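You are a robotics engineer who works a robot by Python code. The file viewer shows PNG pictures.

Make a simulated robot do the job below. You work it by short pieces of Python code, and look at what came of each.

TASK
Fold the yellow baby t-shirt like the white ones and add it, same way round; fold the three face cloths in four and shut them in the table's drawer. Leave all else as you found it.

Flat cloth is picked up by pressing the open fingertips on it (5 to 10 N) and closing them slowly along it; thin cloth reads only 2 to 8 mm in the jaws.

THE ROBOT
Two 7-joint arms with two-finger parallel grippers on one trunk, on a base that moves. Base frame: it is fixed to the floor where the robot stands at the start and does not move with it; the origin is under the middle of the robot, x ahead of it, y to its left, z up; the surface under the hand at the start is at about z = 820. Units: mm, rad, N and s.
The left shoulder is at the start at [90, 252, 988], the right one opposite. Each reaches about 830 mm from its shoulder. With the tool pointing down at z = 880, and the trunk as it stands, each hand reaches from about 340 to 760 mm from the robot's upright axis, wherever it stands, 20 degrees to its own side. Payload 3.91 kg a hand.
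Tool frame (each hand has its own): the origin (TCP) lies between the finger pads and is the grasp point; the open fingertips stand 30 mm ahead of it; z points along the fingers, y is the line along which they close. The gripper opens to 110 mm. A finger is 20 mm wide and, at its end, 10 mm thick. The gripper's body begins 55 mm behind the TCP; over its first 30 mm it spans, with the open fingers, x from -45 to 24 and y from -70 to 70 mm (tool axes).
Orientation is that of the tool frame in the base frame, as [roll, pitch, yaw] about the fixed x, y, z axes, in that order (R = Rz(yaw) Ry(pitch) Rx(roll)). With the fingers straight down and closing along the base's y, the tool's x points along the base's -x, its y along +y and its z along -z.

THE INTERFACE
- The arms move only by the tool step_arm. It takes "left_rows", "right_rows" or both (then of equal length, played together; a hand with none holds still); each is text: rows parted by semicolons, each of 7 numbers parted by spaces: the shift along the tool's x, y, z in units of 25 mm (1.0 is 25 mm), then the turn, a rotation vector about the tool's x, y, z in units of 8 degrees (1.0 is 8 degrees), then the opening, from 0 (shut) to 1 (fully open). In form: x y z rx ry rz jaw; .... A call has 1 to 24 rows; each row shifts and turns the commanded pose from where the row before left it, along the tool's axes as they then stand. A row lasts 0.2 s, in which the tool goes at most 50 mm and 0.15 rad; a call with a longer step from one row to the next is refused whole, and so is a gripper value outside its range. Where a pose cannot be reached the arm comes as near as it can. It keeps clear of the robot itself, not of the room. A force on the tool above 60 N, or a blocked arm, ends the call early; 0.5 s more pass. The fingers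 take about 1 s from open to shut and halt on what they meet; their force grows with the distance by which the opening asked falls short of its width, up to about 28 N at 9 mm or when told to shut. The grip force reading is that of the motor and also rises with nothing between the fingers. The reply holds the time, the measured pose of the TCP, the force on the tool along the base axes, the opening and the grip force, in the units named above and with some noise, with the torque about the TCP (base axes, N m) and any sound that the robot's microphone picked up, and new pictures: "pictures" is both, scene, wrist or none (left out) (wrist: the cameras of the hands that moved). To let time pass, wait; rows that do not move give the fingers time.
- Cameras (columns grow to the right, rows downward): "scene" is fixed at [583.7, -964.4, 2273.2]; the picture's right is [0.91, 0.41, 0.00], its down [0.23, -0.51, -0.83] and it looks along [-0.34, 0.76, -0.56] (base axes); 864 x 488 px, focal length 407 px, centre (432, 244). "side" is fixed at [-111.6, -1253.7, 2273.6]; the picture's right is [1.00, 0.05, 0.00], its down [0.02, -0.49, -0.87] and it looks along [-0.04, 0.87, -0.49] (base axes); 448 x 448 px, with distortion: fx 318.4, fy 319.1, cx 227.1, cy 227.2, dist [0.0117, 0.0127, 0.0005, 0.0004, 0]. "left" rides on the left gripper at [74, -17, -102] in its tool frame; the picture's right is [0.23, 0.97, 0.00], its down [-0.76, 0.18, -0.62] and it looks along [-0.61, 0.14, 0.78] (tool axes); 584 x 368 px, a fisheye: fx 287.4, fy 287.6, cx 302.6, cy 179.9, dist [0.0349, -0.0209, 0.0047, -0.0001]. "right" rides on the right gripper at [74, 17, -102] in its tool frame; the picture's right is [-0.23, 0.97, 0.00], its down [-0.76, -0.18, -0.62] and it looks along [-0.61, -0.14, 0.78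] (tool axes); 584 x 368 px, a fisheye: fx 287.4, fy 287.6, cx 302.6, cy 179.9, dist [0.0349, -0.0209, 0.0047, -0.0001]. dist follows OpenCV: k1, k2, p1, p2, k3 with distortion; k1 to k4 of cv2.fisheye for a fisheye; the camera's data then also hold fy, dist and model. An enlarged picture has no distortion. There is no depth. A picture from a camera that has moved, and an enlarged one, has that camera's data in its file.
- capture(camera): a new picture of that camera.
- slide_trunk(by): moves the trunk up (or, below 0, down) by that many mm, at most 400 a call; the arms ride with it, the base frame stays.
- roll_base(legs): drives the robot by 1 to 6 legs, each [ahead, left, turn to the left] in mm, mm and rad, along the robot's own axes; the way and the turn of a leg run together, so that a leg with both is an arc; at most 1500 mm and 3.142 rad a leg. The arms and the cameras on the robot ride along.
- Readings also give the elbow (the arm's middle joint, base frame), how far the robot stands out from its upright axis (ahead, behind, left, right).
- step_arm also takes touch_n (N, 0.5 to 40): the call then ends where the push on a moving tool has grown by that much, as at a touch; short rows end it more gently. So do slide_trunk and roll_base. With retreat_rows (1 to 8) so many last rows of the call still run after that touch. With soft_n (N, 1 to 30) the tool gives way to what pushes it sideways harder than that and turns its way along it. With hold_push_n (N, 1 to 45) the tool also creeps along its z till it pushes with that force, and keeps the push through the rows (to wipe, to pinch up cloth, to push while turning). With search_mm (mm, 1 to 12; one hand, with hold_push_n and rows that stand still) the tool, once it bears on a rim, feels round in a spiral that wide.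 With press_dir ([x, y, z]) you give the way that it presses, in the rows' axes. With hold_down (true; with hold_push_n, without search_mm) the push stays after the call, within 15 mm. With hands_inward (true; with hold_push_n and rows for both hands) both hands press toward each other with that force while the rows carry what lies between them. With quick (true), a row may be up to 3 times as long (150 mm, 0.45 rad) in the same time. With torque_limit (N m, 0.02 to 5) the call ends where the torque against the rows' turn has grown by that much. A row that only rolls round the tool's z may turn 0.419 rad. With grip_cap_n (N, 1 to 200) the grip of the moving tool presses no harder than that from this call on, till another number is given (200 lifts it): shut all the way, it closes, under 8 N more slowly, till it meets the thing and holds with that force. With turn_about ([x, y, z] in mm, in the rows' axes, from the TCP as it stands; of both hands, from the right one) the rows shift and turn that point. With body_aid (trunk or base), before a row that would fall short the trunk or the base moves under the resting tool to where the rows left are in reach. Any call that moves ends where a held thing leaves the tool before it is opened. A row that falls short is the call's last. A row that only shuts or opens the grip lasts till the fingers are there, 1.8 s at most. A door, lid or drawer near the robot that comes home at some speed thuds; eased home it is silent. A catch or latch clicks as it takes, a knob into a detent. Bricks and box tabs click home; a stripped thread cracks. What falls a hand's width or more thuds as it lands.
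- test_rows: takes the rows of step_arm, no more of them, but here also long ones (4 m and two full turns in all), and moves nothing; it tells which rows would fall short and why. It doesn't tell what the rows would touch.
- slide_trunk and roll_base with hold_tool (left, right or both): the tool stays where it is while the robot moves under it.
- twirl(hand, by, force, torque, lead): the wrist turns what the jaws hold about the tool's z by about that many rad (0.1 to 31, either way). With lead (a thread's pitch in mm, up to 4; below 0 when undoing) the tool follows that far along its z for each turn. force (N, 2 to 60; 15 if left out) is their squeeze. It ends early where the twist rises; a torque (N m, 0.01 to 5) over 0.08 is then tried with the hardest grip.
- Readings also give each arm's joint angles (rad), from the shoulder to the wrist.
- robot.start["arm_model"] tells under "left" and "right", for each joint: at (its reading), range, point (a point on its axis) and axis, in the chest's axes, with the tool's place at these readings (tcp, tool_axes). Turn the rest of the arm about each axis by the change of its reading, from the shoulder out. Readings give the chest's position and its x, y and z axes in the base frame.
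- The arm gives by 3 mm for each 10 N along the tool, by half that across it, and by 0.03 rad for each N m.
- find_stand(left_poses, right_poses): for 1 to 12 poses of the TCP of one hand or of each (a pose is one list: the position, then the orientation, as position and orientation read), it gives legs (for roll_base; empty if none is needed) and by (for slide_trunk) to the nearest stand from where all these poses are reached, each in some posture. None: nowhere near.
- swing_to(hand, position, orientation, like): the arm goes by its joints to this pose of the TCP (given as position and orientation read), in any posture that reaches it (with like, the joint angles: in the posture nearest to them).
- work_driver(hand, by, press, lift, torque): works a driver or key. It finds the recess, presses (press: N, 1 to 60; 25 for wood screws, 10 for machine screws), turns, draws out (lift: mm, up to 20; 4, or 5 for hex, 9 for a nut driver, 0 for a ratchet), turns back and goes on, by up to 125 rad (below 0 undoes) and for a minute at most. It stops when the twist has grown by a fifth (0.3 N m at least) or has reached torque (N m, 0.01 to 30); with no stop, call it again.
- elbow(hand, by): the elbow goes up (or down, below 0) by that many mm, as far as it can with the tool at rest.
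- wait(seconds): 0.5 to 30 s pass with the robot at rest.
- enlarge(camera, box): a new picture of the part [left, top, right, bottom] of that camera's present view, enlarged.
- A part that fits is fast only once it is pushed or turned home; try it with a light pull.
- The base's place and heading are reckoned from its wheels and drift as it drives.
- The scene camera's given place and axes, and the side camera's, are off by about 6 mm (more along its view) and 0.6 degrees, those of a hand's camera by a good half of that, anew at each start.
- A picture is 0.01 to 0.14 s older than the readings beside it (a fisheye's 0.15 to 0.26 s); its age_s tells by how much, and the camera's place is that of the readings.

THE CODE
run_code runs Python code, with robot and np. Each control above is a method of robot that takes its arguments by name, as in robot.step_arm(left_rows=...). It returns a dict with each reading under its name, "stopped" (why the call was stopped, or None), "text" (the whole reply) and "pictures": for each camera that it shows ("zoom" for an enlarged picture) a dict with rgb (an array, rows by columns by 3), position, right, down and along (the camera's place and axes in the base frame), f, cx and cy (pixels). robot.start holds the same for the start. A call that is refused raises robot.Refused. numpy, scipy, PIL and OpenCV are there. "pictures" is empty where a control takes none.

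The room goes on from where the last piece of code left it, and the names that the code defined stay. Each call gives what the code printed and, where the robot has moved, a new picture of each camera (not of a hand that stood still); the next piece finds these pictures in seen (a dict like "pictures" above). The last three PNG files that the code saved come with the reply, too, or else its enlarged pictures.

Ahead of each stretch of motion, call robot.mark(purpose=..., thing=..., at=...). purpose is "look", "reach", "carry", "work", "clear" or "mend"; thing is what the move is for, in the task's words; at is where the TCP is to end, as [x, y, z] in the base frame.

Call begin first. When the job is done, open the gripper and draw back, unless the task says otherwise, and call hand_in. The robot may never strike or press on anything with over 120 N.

Request:
begin()

```text
The code runs in /workdir/runs/start0.
t: 0.0
left_position: [478.1, 213.6, 974.3]
left_orientation: [-3.14, -0.001, -3.141]
left_force: [0.0, 0.0, 0.0]
left_wrist_torque: [0.0, 0.0, 0.0]
left_width: 110.0
left_grasp_force: 0.1
left_joint angles: [2.693, 0.798, -1.648, 1.873, 1.981, -1.728, 1.096]
left_elbow: [316.0, 469.1, 1104.0]
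right_position: [349.9, -104.8, 1055.6]
right_orientation: [3.14, 0.009, 3.135]
right_force: [0.0, 0.0, 0.0]
right_wrist_torque: [0.0, 0.0, 0.0]
right_width: 110.0
right_grasp_force: 0.1
right_joint angles: [2.756, 0.541, -1.302, 2.014, -0.894, 1.82, -1.508]
right_elbow: [342.2, -399.0, 1151.1]
trunk travel left (down, up): [-246.0, 268.0]
robot x, y, heading: [2.5, 1.6, 0.0]
stands out: [530.0, 320.0, 540.0, 470.0]
chest position: [74.3, 0.0, 999.5]
chest axes: [[0.8049, 0.0, -0.5934], [0.0, 1.0, 0.0], [0.5934, 0.0, 0.8049]]
at 0 s; pictures: scene, right, left, side
```

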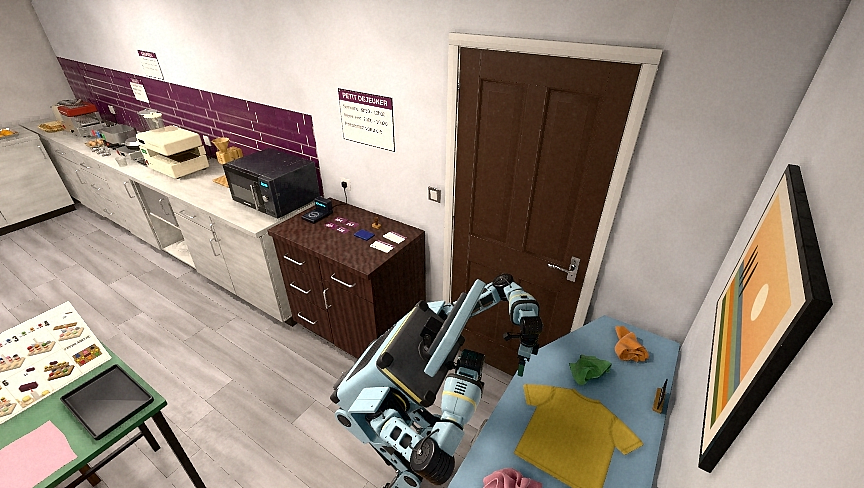

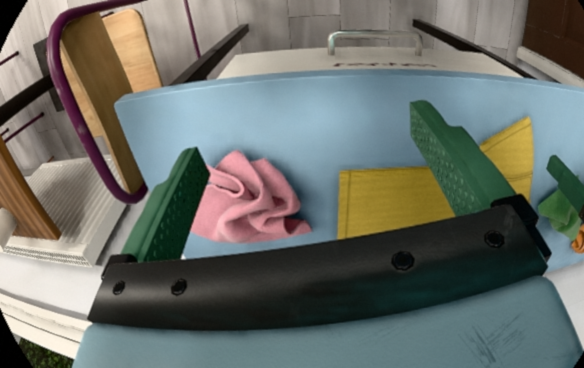

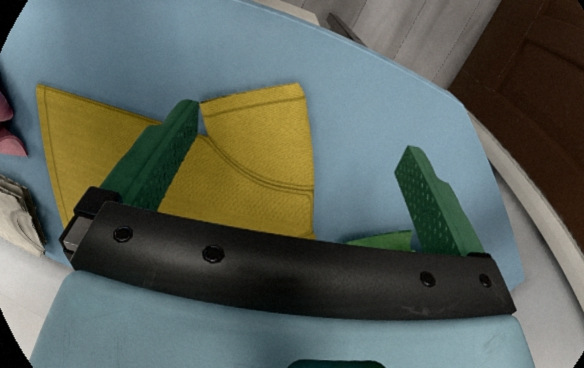

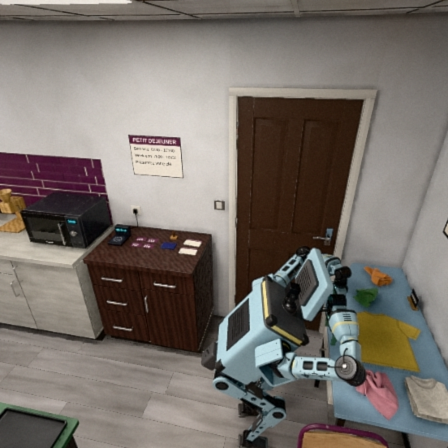

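```python
import numpy as np, cv2
from PIL import Image
print(robot.start.keys())
print(robot.start['arm_model'])
for k,v in robot.start['pictures'].items():
    print(k,{a:(b if a!='rgb' else b.shape) for a,b in v.items()})
z=robot.enlarge(camera='scene',box=[440,290,720,488])
print(z['text'])
Image.fromarray(z['pictures']['zoom']['rgb']).save('a.png')
z2=robot.enlarge(camera='side',box=[300,250,448,448])
Image.fromarray(z2['pictures']['zoom']['rgb']).save('b.png')
print({a:(b if a!='rgb' else b.shape) for a,b in z2['pictures']['zoom'].items()})
```

```text
dict_keys(['stopped', 'text', 't', 'left_position', 'left_orientation', 'left_force', 'left_wrist_torque', 'left_width', 'left_grasp_force', 'left_joint angles', 'left_elbow', 'right_position', 'right_orientation', 'right_force', 'right_wrist_torque', 'right_width', 'right_grasp_force', 'right_joint angles', 'right_elbow', 'trunk travel left (down, up)', 'robot x, y, heading', 'stands out', 'chest position', 'chest axes', 'pictures', 'arm_model'])
{'left': {'at': [2.69252, 0.79814, -1.64707, 1.87344, 1.98077, -1.72753, 1.09589], 'range': [[-1.15192, 2.96706], [-0.40143, 2.56563], [-2.56563, 2.56563], [0.03491, 2.51327], [-2.86234, 2.86234], [-2.00713, 2.00713], [-3.00197, 3.00197]], 'point': [[20.0, 182.0, 0.0], [20.0, 252.0, 0.0], [50.3, 323.5, 62.8], [132.2, 469.4, 227.6], [170.9, 397.4, 289.9], [227.5, 214.0, 372.4], [260.1, 213.9, 328.0]], 'axis': [[0.0, -1.0, 0.0], [-0.9008, 0.0, 0.4342], [-0.3031, -0.716, -0.6289], [0.8746, 0.0531, -0.482], [-0.271, 0.8778, -0.3949], [-0.7174, -0.4577, -0.5252], [-0.5917, 0.0022, 0.8062]], 'slides': [False, False, False, False, False, False, False], 'tcp': [339.9, 213.6, 219.2], 'tool_axes': [[-0.8062, -0.0006, -0.5917], [0.0008, 1.0, -0.0021], [0.5917, -0.0022, -0.8062]]}, 'right':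 {'at': [2.75622, 0.54158, -1.30219, 2.01428, -0.89431, 1.81968, -1.50884], 'range': [[-1.15192, 2.96706], [-0.40143, 2.56563], [-2.56563, 2.56563], [0.03491, 2.51327], [-2.86234, 2.86234], [-2.00713, 2.00713], [-3.00197, 3.00197]], 'point': [[20.0, -182.0, 0.0], [20.0, -252.0, 0.0], [52.2, -303.5, 79.3], [125.4, -398.8, 281.1], [114.6, -307.0, 326.1], [74.5, -104.9, 360.6], [107.5, -104.9, 316.6]], 'axis': [[0.0, -1.0, 0.0], [0.9267, 0.0, -0.3759], [0.3221, -0.5155, 0.794], [-0.9448, -0.2275, 0.2356], [-0.1916, 0.9674, 0.1655], [-0.7986, -0.0557, -0.5993], [0.6002, 0.0011, -0.7999]], 'slides': [False, False, False, False, False, False, False], 'tcp': [188.6, -104.7, 208.7], 'tool_axes': [[-0.7999, 0.0063, -0.6002], [0.0044, 1.0, 0.0046], [0.6002, 0.0011, -0.7999]]}}
scene {'position': array([ 583.7, -964.4, 2273.2]), 'right': array([0.9129, 0.4081, 0.    ]), 'down': array([ 0.2272, -0.5083, -0.8306]), 'along': array([-0.339 ,  0.7583, -0.5568]), 'f': 407.3, 'cx': 432.0, 'cy': 244.0, 'age_s': 0.123, 'rgb': (488, 864, 3)}
right {'position': array([ 274.7,  -87.2, 1156.1]), 'right': array([0.2327, 0.9725, 0.0035]), 'down': array([ 0.755 , -0.183 ,  0.6297]), 'along': array([ 0.613 , -0.1439, -0.7769]), 'f': 287.4, 'cx': 302.6, 'cy': 179.9, 'fy': 287.6, 'dist': array([ 0.0349, -0.0209,  0.0047, -0.0001]), 'model': 'fisheye', 'age_s': 0.244, 'rgb': (368, 584, 3)}
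left {'position': array([ 404.4,  195.9, 1075.7]), 'right': array([-0.2285,  0.9735, -0.0012]), 'down': array([0.7625, 0.1797, 0.6215]), 'along': array([ 0.6052,  0.1411, -0.7834]), 'f': 287.4, 'cx': 302.6, 'cy': 179.9, 'fy': 287.6, 'dist': array([ 0.0349, -0.0209,  0.0047, -0.0001]), 'model': 'fisheye', 'age_s': 0.184, 'rgb': (368, 584, 3)}
side {'position': array([ -111.6, -1253.7,  2273.6]), 'right': array([0.9988, 0.0486, 0.    ]), 'down': array([ 0.0238, -0.489 , -0.872 ]), 'along': array([-0.0424,  0.8709, -0.4895]), 'f': 318.4, 'cx': 227.1, 'cy': 227.2, 'fy': 319.1, 'dist': array([0.0117, 0.0127, 0.0005, 0.0004, 0.    ]), 'model': 'radial', 'age_s': 0.104, 'rgb': (448, 448, 3)}
2.46 times; it has an f, cx and cy of its own
{'position': array([ -111.6, -1253.7,  2273.6]), 'right': array([0.9988, 0.0486, 0.    ]), 'down': array([ 0.0238, -0.489 , -0.872 ]), 'along': array([-0.0424,  0.8709, -0.4895]), 'f': 729.8, 'cx': -71.5, 'cy': -51.7, 'age_s': 0.104, 'rgb': (448, 448, 3)}
at 0 s; pictures: a.png, b.png
```

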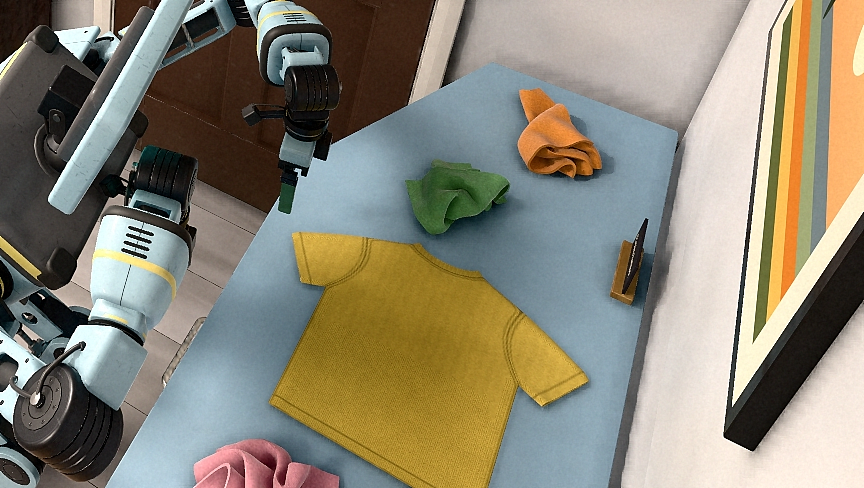

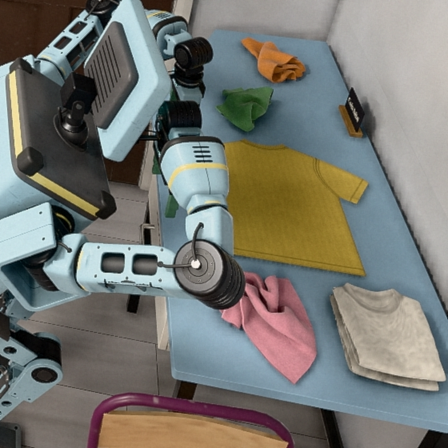

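```python
def zoom(cam,box,name):
    z=robot.enlarge(camera=cam,box=box)
    p=z['pictures']['zoom']
    Image.fromarray(p['rgb']).save(name)
    print(name,z['text'],p['rgb'].shape)
    return p
zs_pile=zoom('side',[392,362,448,432],'a.png')
zs_pink=zoom('side',[345,360,415,430],'b.png')
zr=zoom('right',[200,0,540,120],'c.png')
```

```text
a.png 6.51 times; it has an f, cx and cy of its own (448, 448, 3)
b.png 6.47 times; it has an f, cx and cy of its own (448, 448, 3)
c.png 1.18 times; it has an f, cx and cy of its own (584, 584, 3)
at 0 s; pictures: a.png, b.png, c.png
```

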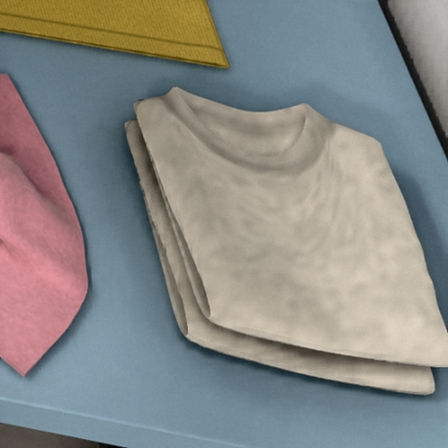

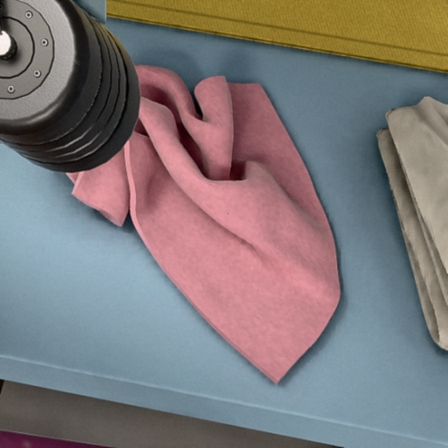

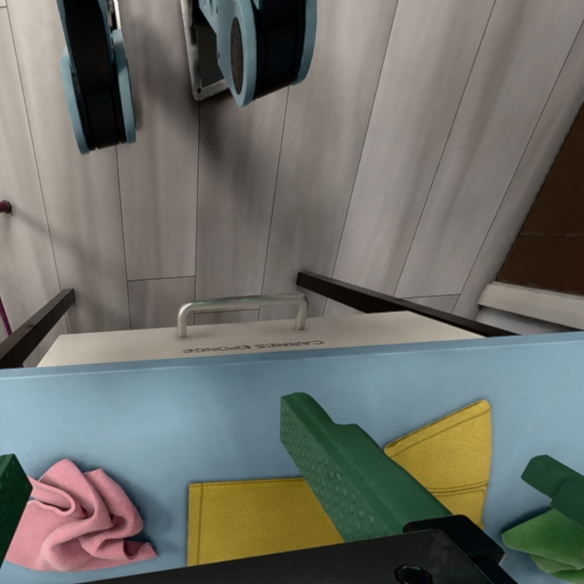

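```python
from scipy.spatial.transform import Rotation as Rot
def proj(p,P):
    P=np.asarray(P,float); d=P-p['position']
    x=d@p['right']; y=d@p['down']; z=d@p['along']
    f=p['f']; fy=p.get('fy',f); m=p.get('model')
    if m=='fisheye':
        r=np.hypot(x,y); th=np.arctan2(r,z); k=p['dist']
        td=th*(1+k[0]*th**2+k[1]*th**4+k[2]*th**6+k[3]*th**8)
        s=td/np.maximum(r,1e-9); u=f*x*s+p['cx']; v=fy*y*s+p['cy']
        u=np.where(th>1.5,-1e4,u)
    else:
        a=x/z; b=y/z
        if m=='radial':
            k1,k2,p1,p2,k3=p['dist']; r2=a*a+b*b; g=1+k1*r2+k2*r2**2+k3*r2**3
            a,b=a*g+2*p1*a*b+p2*(r2+2*a*a), b*g+p1*(r2+2*b*b)+2*p2*a*b
        u=f*a+p['cx']; v=fy*b+p['cy']
        u=np.where(z<=0,-1e4,u)
    return np.stack([u,v],-1)
def ray(p,uv):
    u,v=uv; f=p['f']; fy=p.get('fy',f); a=(u-p['cx'])/f; b=(v-p['cy'])/fy; m=p.get('model')
    if m=='fisheye':
        td=np.hypot(a,b); th=td; k=p['dist']
        for i in range(30): th=td/(1+k[0]*th**2+k[1]*th**4+k[2]*th**6+k[3]*th**8)
        s=np.sin(th)/max(td,1e-9); d=np.array([a*s,b*s,np.cos(th)])
    else:
        if m=='radial':
            a,b=cv2.undistortPoints(np.array([[[a,b]]],float),np.eye(3),np.array(p['dist']))[0,0]
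        d=np.array([a,b,1.])
    D=d[0]*p['right']+d[1]*p['down']+d[2]*p['along']
    return D/np.linalg.norm(D)
def onz(p,uv,z=820):
    D=ray(p,uv); t=(z-p['position'][2])/D[2]; return p['position']+t*D
def tri(obs):
    A=np.zeros((3,3)); b=np.zeros(3)
    for p,uv in obs:
        D=ray(p,uv); M=np.eye(3)-np.outer(D,D); A+=M; b+=M@p['position']
    X=np.linalg.solve(A,b)
    return X,[float(np.linalg.norm(np.cross(X-p['position'],ray(p,uv)))) for p,uv in obs]
def ortho(ps,xr=(280,950),yr=(-600,750),z=820,s=1.0,name=None,grid=50,pts=None):
    # picture: up = +x, left = +y  (robot's view)
    if isinstance(ps,dict): ps=[ps]
    H=int((xr[1]-xr[0])*s); W=int((yr[1]-yr[0])*s)
    X=xr[1]-(np.arange(H)+.5)/s; Y=yr[1]-(np.arange(W)+.5)/s
    P=np.stack(np.broadcast_arrays(X[:,None],Y[None,:],np.full((H,W),float(z))),-1)
    out=np.zeros((H,W,3),np.uint8)
    for p in ps:
        uv=proj(p,P).astype(np.float32); h,w=p['rgb'].shape[:2]
        ok=(uv[...,0]>=0)&(uv[...,0]<=w-1)&(uv[...,1]>=0)&(uv[...,1]<=h-1)
        im=cv2.remap(np.ascontiguousarray(p['rgb']),uv[...,0],uv[...,1],cv2.INTER_CUBIC)
        out[ok]=im[ok]
    raw=out.copy()
    if grid:
        ov=out.copy()
        for x in range(int(np.ceil(xr[0]/grid)*grid),int(xr[1]),grid):
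            r=int((xr[1]-x)*s); cv2.line(ov,(0,r),(W,r),(255,255,255),1)
        for y in range(int(np.ceil(yr[0]/grid)*grid),int(yr[1]),grid):
            c=int((yr[1]-y)*s); cv2.line(ov,(c,0),(c,H),(255,255,255),1)
        out=cv2.addWeighted(ov,.25,out,.75,0)
        for x in range(int(np.ceil(xr[0]/grid)*grid),int(xr[1]),grid):
            r=int((xr[1]-x)*s); cv2.putText(out,str(x),(2,r-2),0,.38,(255,0,0),1,cv2.LINE_AA)
        for y in range(int(np.ceil(yr[0]/grid)*grid),int(yr[1]),grid):
            c=int((yr[1]-y)*s); cv2.putText(out,str(y),(c+1,11),0,.38,(255,0,0),1,cv2.LINE_AA)
    if pts is not None:
        for q in pts: cv2.circle(out,(int((yr[1]-q[1])*s),int((xr[1]-q[0])*s)),3,(255,0,255),-1)
    if name: Image.fromarray(out).save(name)
    return raw
def Z(cam,box):
    return robot.enlarge(camera=cam,box=[int(round(b)) for b in box])['pictures']['zoom']
S0=robot.start['pictures']
def tiles(cam,xr,yr,z=820,n=6):
    p=S0[cam]; h,w=p['rgb'].shape[:2]
    c=proj(p,np.array([[x,y,z] for x in xr for y in yr],float))
    l,t=np.maximum(c.min(0),0); r,b=np.minimum(c.max(0),[w,h])
    tw,th=w/n,h/n; out=[]
    nx=max(1,int(np.ceil((r-l)/(tw-4)))); ny=max(1,int(np.ceil((b-t)/(th-4))))
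    for i in range(nx):
        for j in range(ny):
            x0=min(max(0,l+i*(tw-4)),w-tw); y0=min(max(0,t+j*(th-4)),h-th)
            out.append(Z(cam,[x0,y0,x0+tw,y0+th]))
    return out
Tsc=tiles('scene',(280,950),(-600,750)); Tsi=tiles('side',(280,950),(-600,750))
print(len(Tsc),len(Tsi))
ortho(Tsc,name='a.png'); ortho(Tsi,name='b.png'); ortho([S0['right']],name='c.png')
```

```text
6 9
at 0 s; pictures: a.png, b.png, c.png
```

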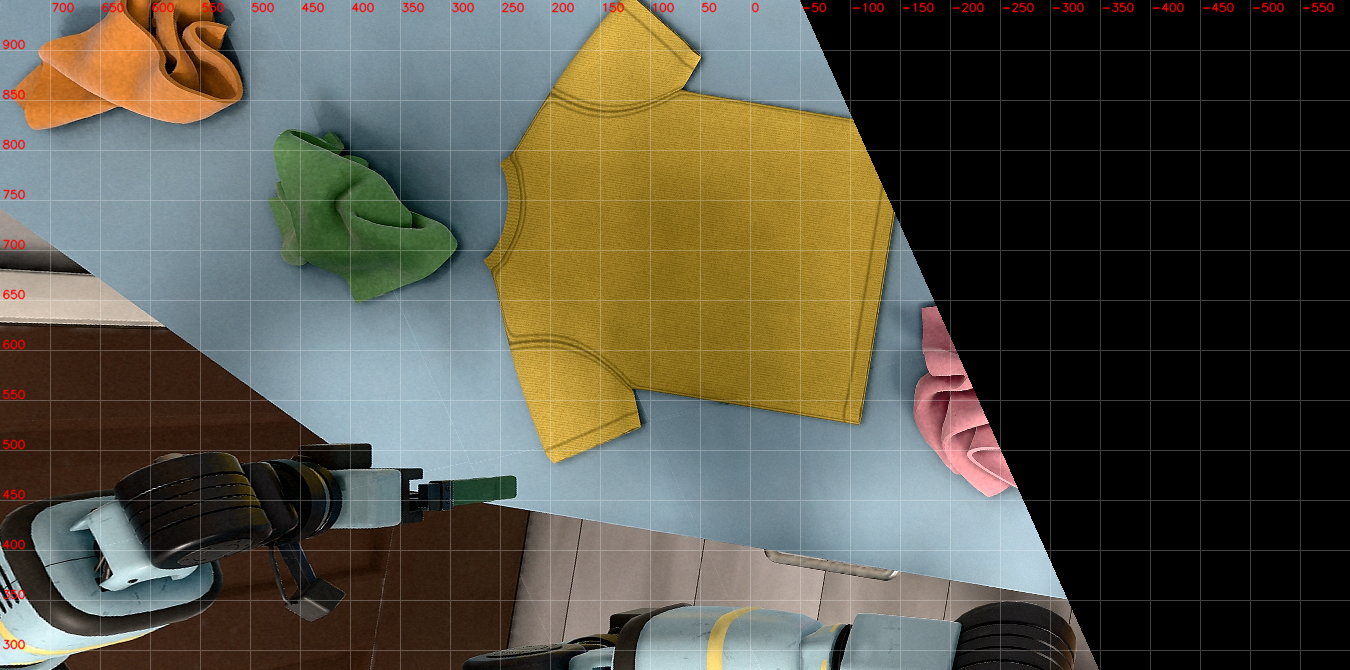

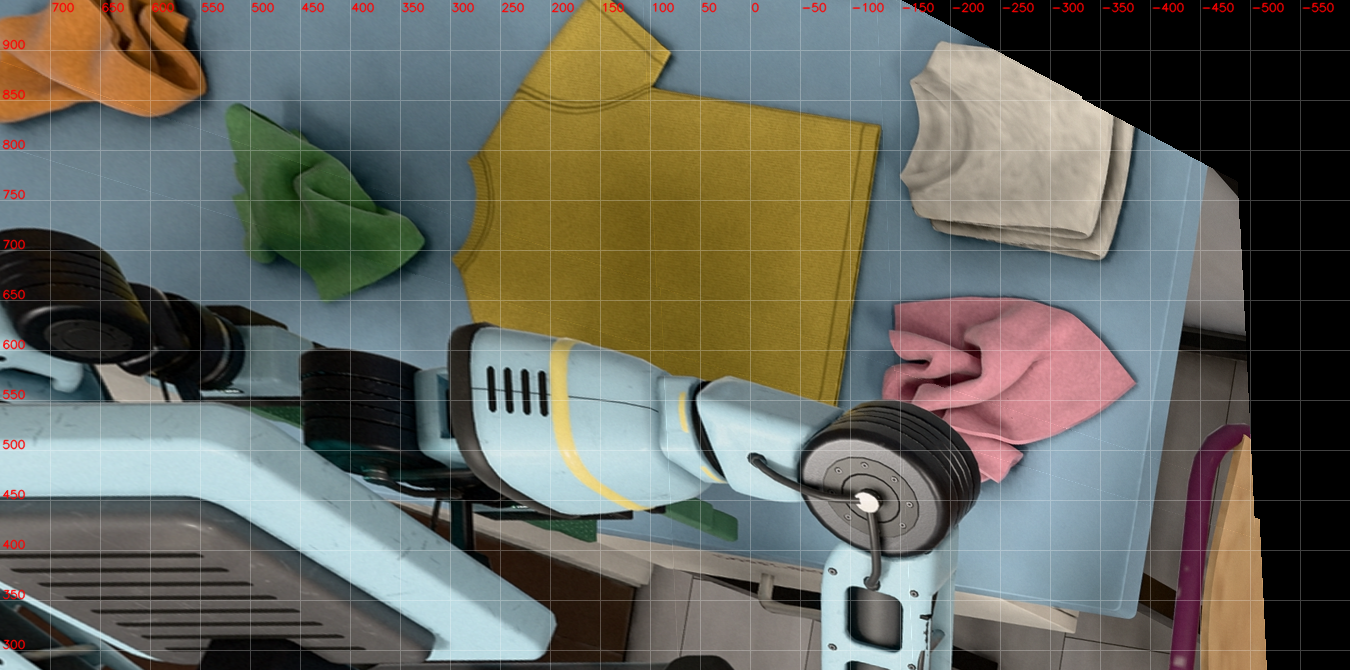

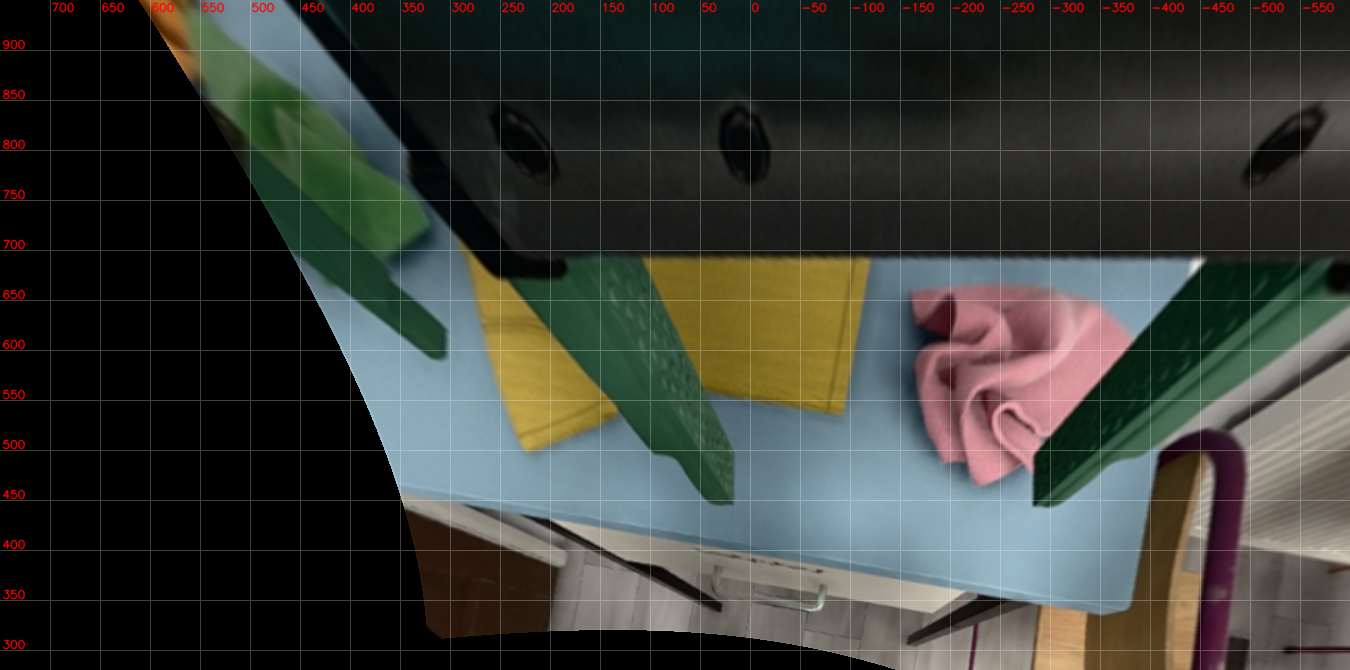

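```python
XR=(280,1150); YR=(-550,900)
Tsc=tiles('scene',XR,YR); Tsi=tiles('side',XR,YR)
ortho(Tsc,XR,YR,name='a.png',s=.9); ortho(Tsi,XR,YR,name='b.png',s=.9); ortho([S0['left']],XR,YR,name='c.png',s=.9)
```

```text
at 0 s; pictures: a.png, b.png, c.png
```

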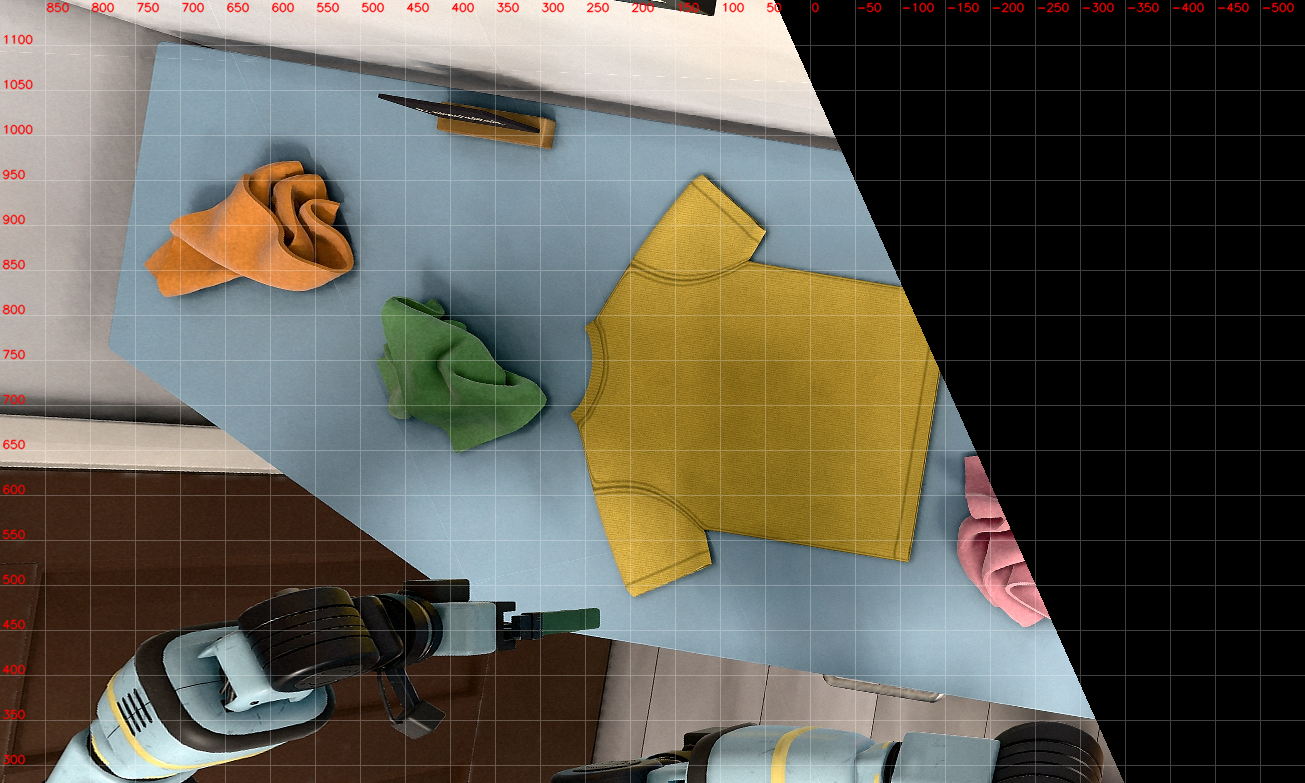

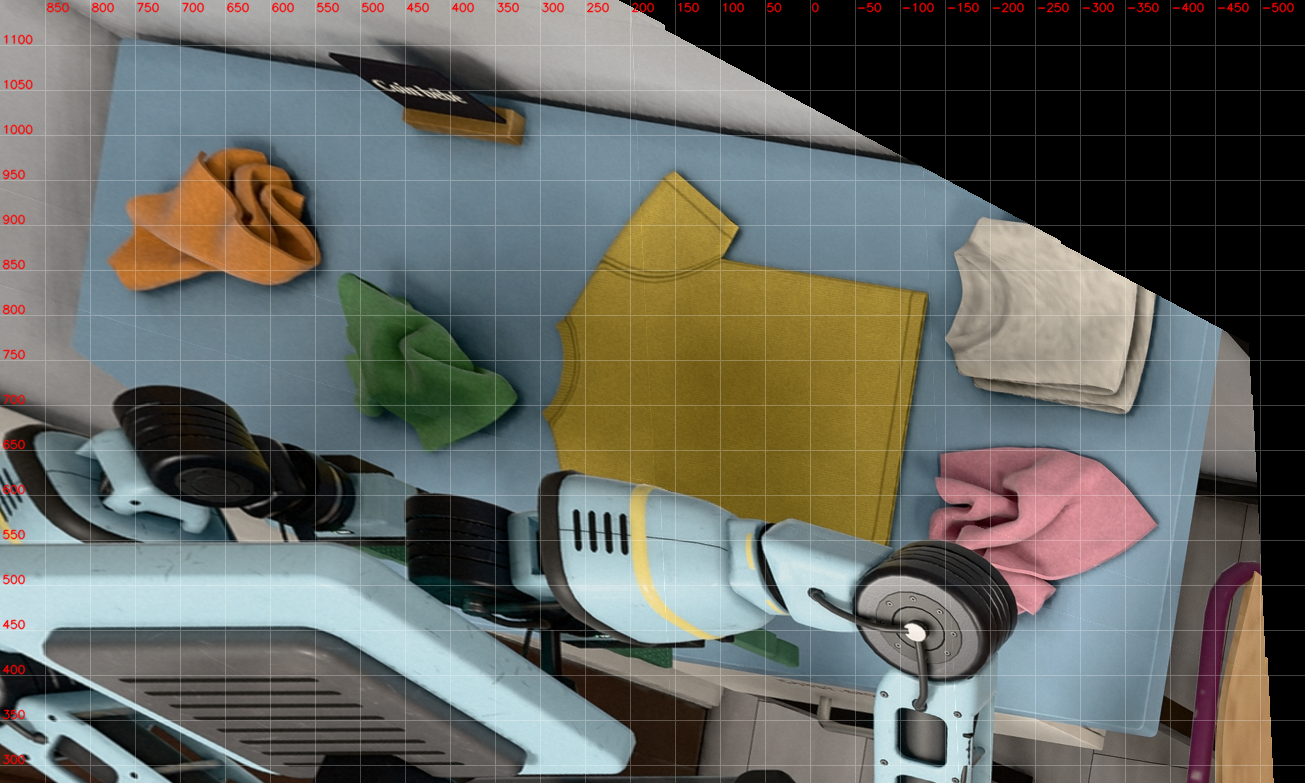

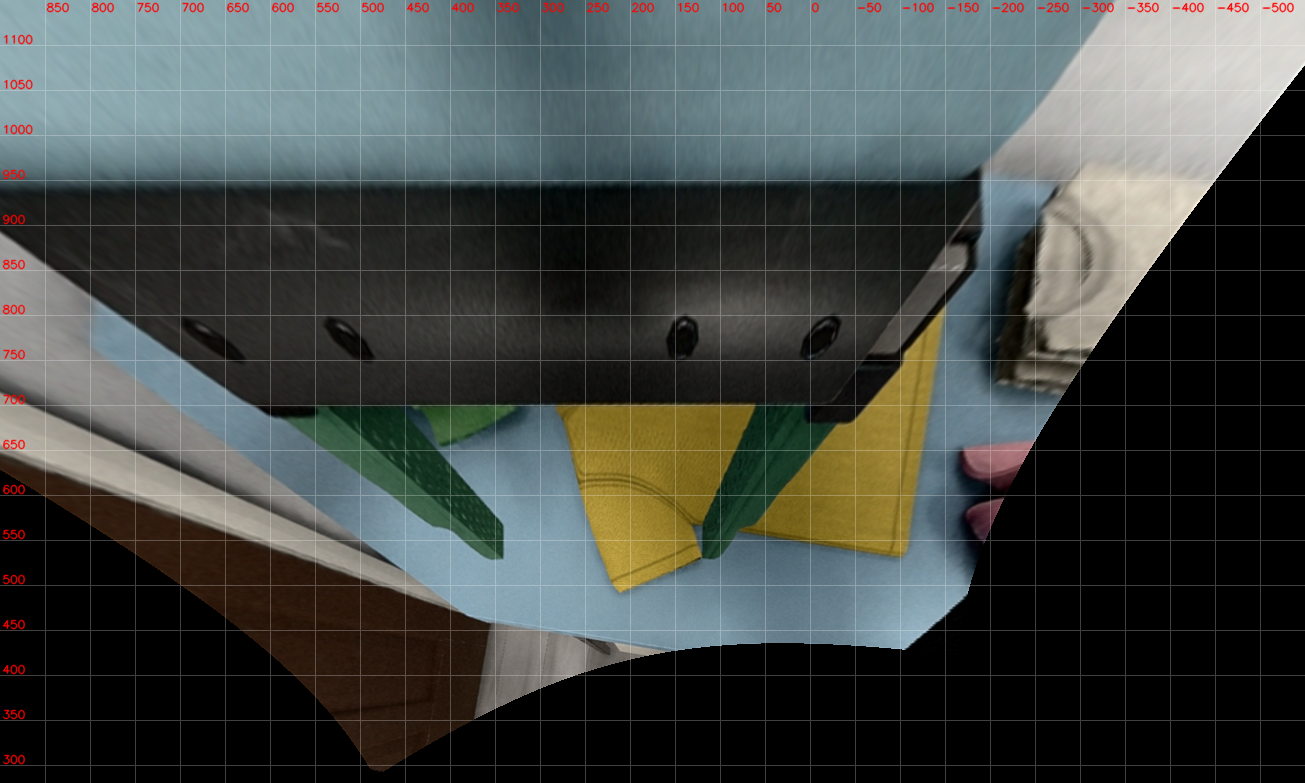

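```python
p1=zoom('side',[190,230,408,448],'a.png')
p2=zoom('right',[300,10,450,90],'b.png')
p3=zoom('right',[0,0,260,260],'c.png')
```

```text
a.png 2.07 times; it has an f, cx and cy of its own (448, 448, 3)
b.png 3.14 times; it has an f, cx and cy of its own (584, 584, 3)
c.png 0.78 times; it has an f, cx and cy of its own (584, 584, 3)
at 0 s; pictures: a.png, b.png, c.png
```

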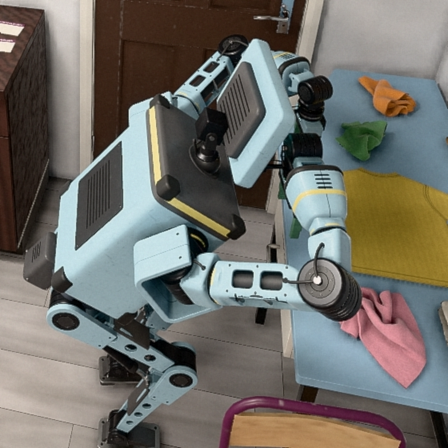

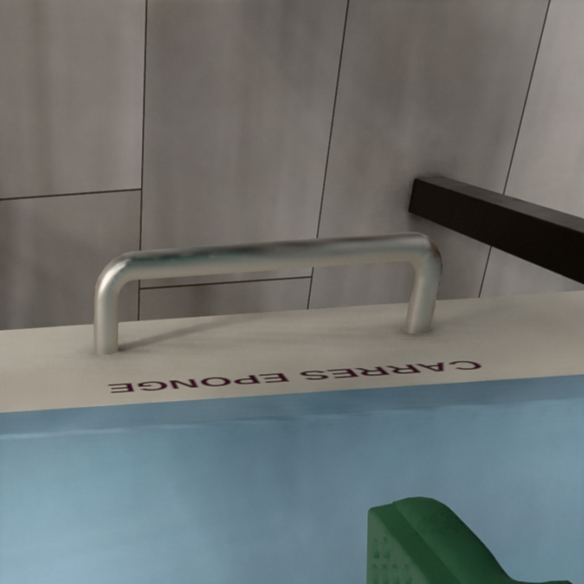

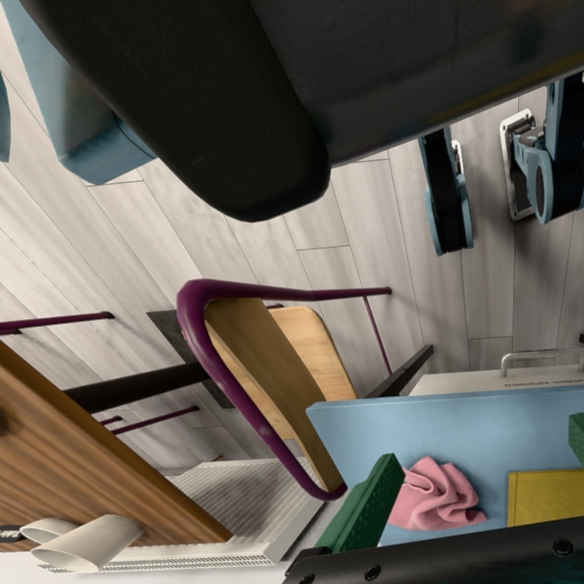

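```python
from scipy.optimize import least_squares
obs={'scene':{'nso':(487,196),'nsi':(524,109),'nh':(526,-110),'nc':(690,266),'fc':(789,250),'fa':(860,68),'fsi':(894,49),'fso':(957,119),'bl':(1103,724),'ml':(766,780)},
     'side':{'nc':(691,298),'fc':(790,282),'fa':(863,98),'fsi':(898,79),'fso':(960,150),'fh':(825,-131),'bl':(1107,766),'ml':(766,820)},
     'right':{'nso':(499,224),'nh':(536,-93)},
     'left':{'nso':(492,212),'nh':(533,-107),'nsi':(530,121),'ml':(760,797)}}
names=sorted({k for o in obs.values() for k in o}); cams=list(obs)
def adj(p,c):
    q=dict(p); R=Rot.from_rotvec(c[3:]).as_matrix()
    q['position']=p['position']+c[:3]
    for k in ('right','down','along'): q[k]=R@p[k]
    return q
def res(x):
    zt=x[0]; C=x[1:25].reshape(4,6); F=dict(zip(names,x[25:].reshape(-1,2))); r=[(zt-820)/6]
    for cam,c in zip(cams,C):
        sp,sr=(6,.0105) if cam in('scene','side') else (4,.007)
        r+=list(c[:3]/sp)+list(c[3:]/sr)
        q=adj(S0[cam],c)
        for k,(a,b) in obs[cam].items():
            uv=proj(S0[cam],[a,b,820]); P=onz(q,uv,zt+(0 if k in('bl','ml') else 2))
            r+=list((P[:2]-F[k])/(1.5 if not(cam=='left' and k=='ml') else 6))
    return np.array(r)
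x0=np.r_[820,np.zeros(24),np.array([np.mean([o[k] for o in obs.values() if k in o],0) for k in names]).ravel()]
sol=least_squares(res,x0,x_scale=np.r_[1,np.tile([1,1,1,.002,.002,.002],4),np.ones(2*len(names))])
print(sol.cost,sol.x[0]); CAL=dict(zip(cams,sol.x[1:25].reshape(4,6))); print({k:np.round(v,4) for k,v in CAL.items()})
F=dict(zip(names,sol.x[25:].reshape(-1,2)))
d=F['fso']-F['nso']; print(np.degrees(np.arctan2(d[1],d[0]))); d=F['fh']-F['nh']; print(np.degrees(np.arctan2(d[1],d[0]))); d=F['bl']-F['ml']; print(np.degrees(np.arctan2(d[1],d[0])))
TH=np.radians(-9.4); RT=Rot.from_rotvec([0,0,TH]).as_matrix()
def W(p): return RT@np.asarray(p,float)
def T(p): return RT.T@np.asarray(p,float)
for k in names: print(k,np.round(T([*F[k],0])[:2]))
def toT(p):
    q=dict(p)
    for k in ('position','right','down','along'): q[k]=RT.T@np.asarray(p[k])
    return q
def fix(p,cam): return toT(adj(p,CAL[cam])) if cam in('scene','side') else toT(p)
ortho([fix(p,'side') for p in Tsi],(200,1020),(-500,950),z=sol.x[0],name='a.png',s=.95)
ortho([fix(p,'scene') for p in Tsc],(200,1020),(-500,950),z=sol.x[0],name='b.png',s=.95)
ortho([fix(S0['right'],'right')],(200,1020),(-500,950),z=sol.x[0],name='c.png',s=.95)
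```

```text
3.062926536665283 823.1088889416798
{'scene': array([ 2.0670e-01,  3.1704e+00,  6.2250e-01,  7.5000e-03, -1.9000e-03,
       -1.0000e-03]), 'side': array([ 7.6700e-01, -2.1314e+00,  8.9000e-02, -6.0000e-04,  5.0000e-04,
       -4.4000e-03]), 'right': array([-0.8352, -1.2426, -1.4747, -0.0039,  0.0017,  0.0016]), 'left': array([ 0.4024,  0.7808, -0.2233,  0.0091, -0.0028, -0.003 ])}
-9.416847082796163
-9.188861012050845
-9.358942361977396
bl [974. 922.]
fa [839. 225.]
fc [739. 394.]
fh [838.  -6.]
fsi [876. 212.]
fso [927. 291.]
ml [630. 922.]
nc [639. 394.]
nh [538.  -7.]
nsi [500. 210.]
nso [450. 291.]
at 0 s; pictures: a.png, b.png, c.png
```

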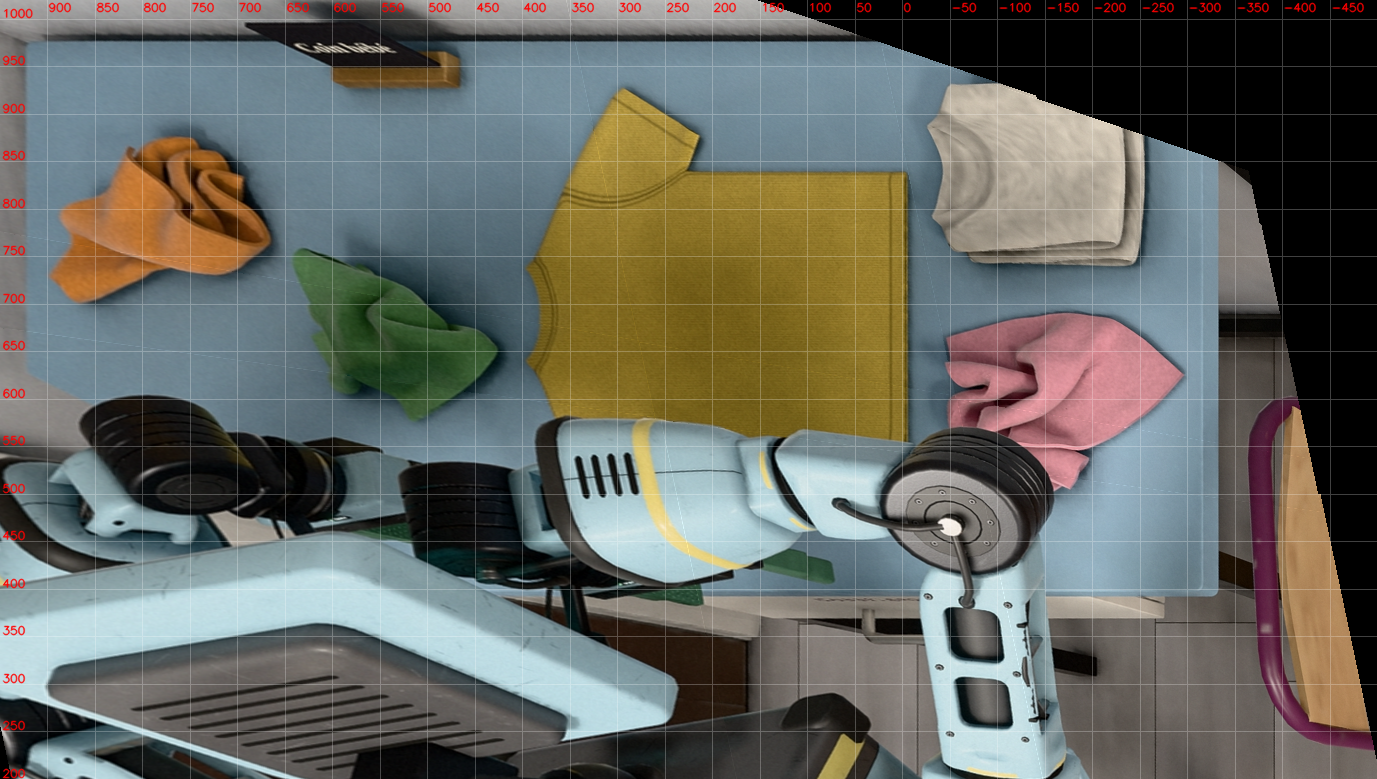

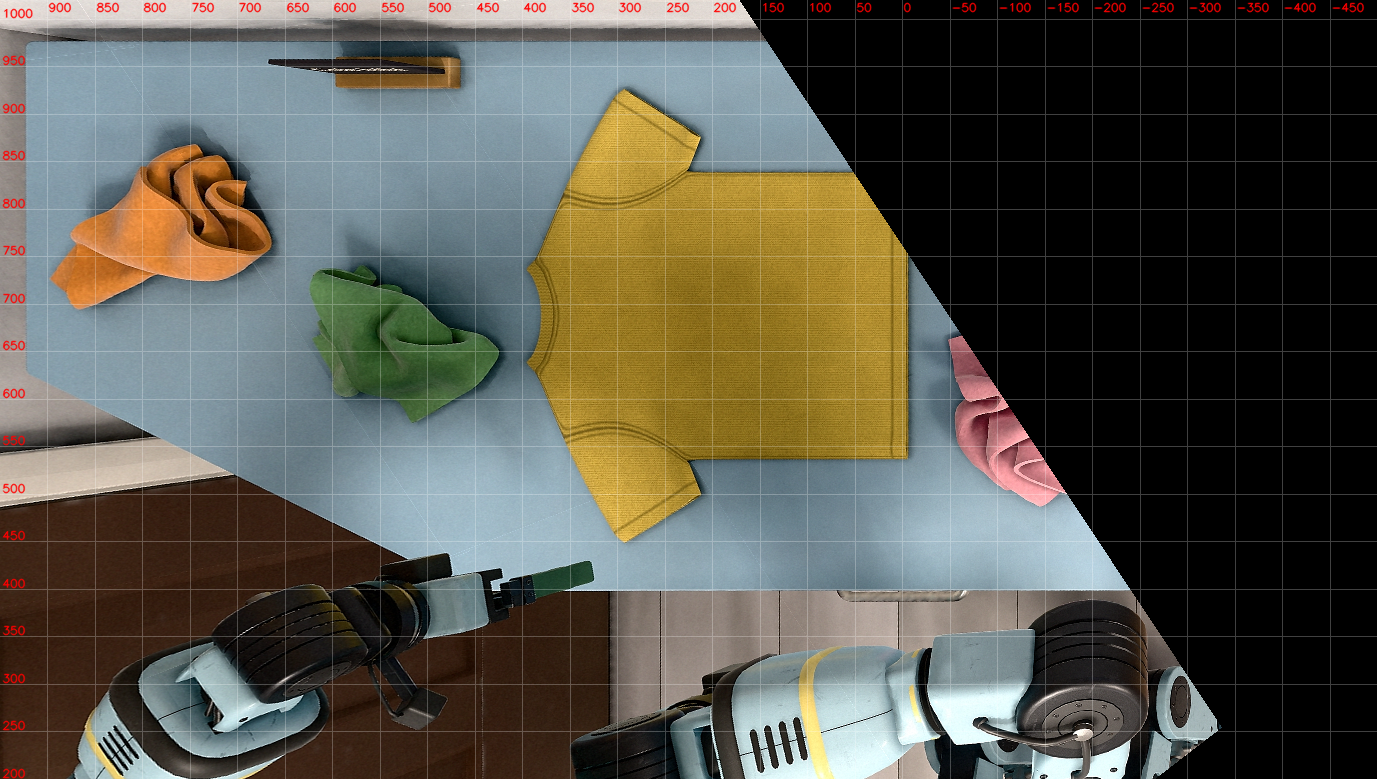

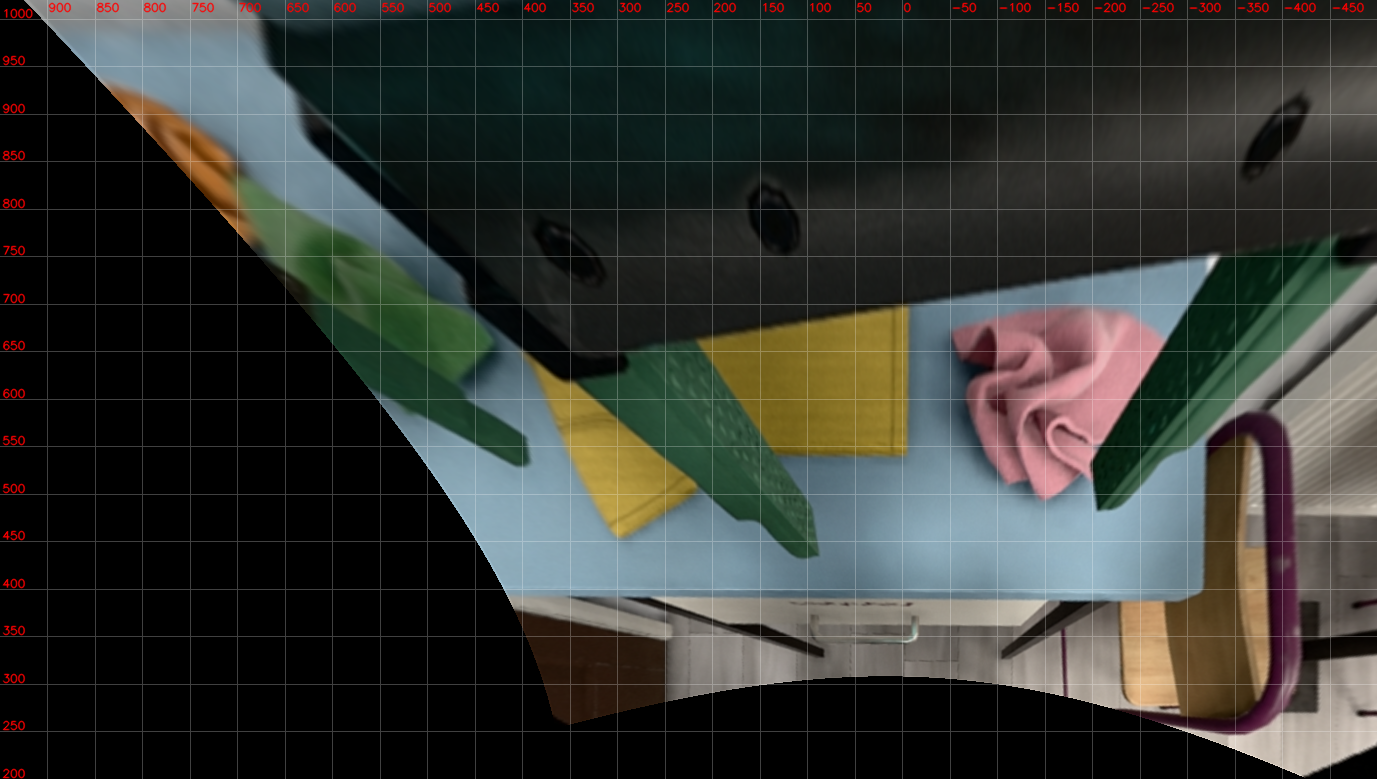

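```python
ZT=822.
pl=zoom('left',[0,150,110,260],'a.png')
ortho([fix(zs_pile,'side')],(680,960),(-290,10),z=860,name='b.png',s=3,grid=20)
ortho([toT(adj(pl,CAL['left']))],(680,960),(-290,10),z=860,name='c.png',s=3,grid=20)
AM=robot.start['arm_model']
def fk(h,q):
    m=AM[h]; R=np.eye(3); t=np.zeros(3); pts=[]
    for i in range(7):
        a=np.array(m['axis'][i]); a/=np.linalg.norm(a); p=np.array(m['point'][i])
        pts.append(R@p+t)
        Ri=Rot.from_rotvec(a*(q[i]-m['at'][i])).as_matrix()
        t=R@(p-Ri@p)+t; R=R@Ri
    return R@np.array(m['tcp'])+t, R@np.array(m['tool_axes']).T, np.array(pts)
s=robot.start
CA=np.array(s['chest axes']).T; CP=np.array(s['chest position'])
for h in('left','right'):
    p,R,pts=fk(h,s[h+'_joint angles']); print(CA@p+CP, Rot.from_matrix(CA@R).as_euler('xyz')); print(np.round(pts@CA.T+CP))
```

```text
a.png 2.08 times; it has an f, cx and cy of its own (584, 584, 3)
[477.9890302  213.77872288 974.19185187] [-3.14018084e+00 -2.71926516e-03 -3.14034054e+00]
[[  90.  182.  988.]
 [  90.  252.  988.]
 [ 152.  323. 1020.]
 [ 316.  469. 1104.]
 [ 384.  397. 1131.]
 [ 479.  214. 1164.]
 [ 478.  214. 1109.]]
[ 349.87174375 -104.58741476 1055.56159045] [3.14079395 0.00796998 3.13490858]
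[[  90. -182.  988.]
 [  90. -252.  988.]
 [ 163. -303. 1032.]
 [ 342. -399. 1151.]
 [ 360. -307. 1194.]
 [ 348. -105. 1246.]
 [ 349. -105. 1191.]]
at 0 s; pictures: a.png, b.png, c.png
```

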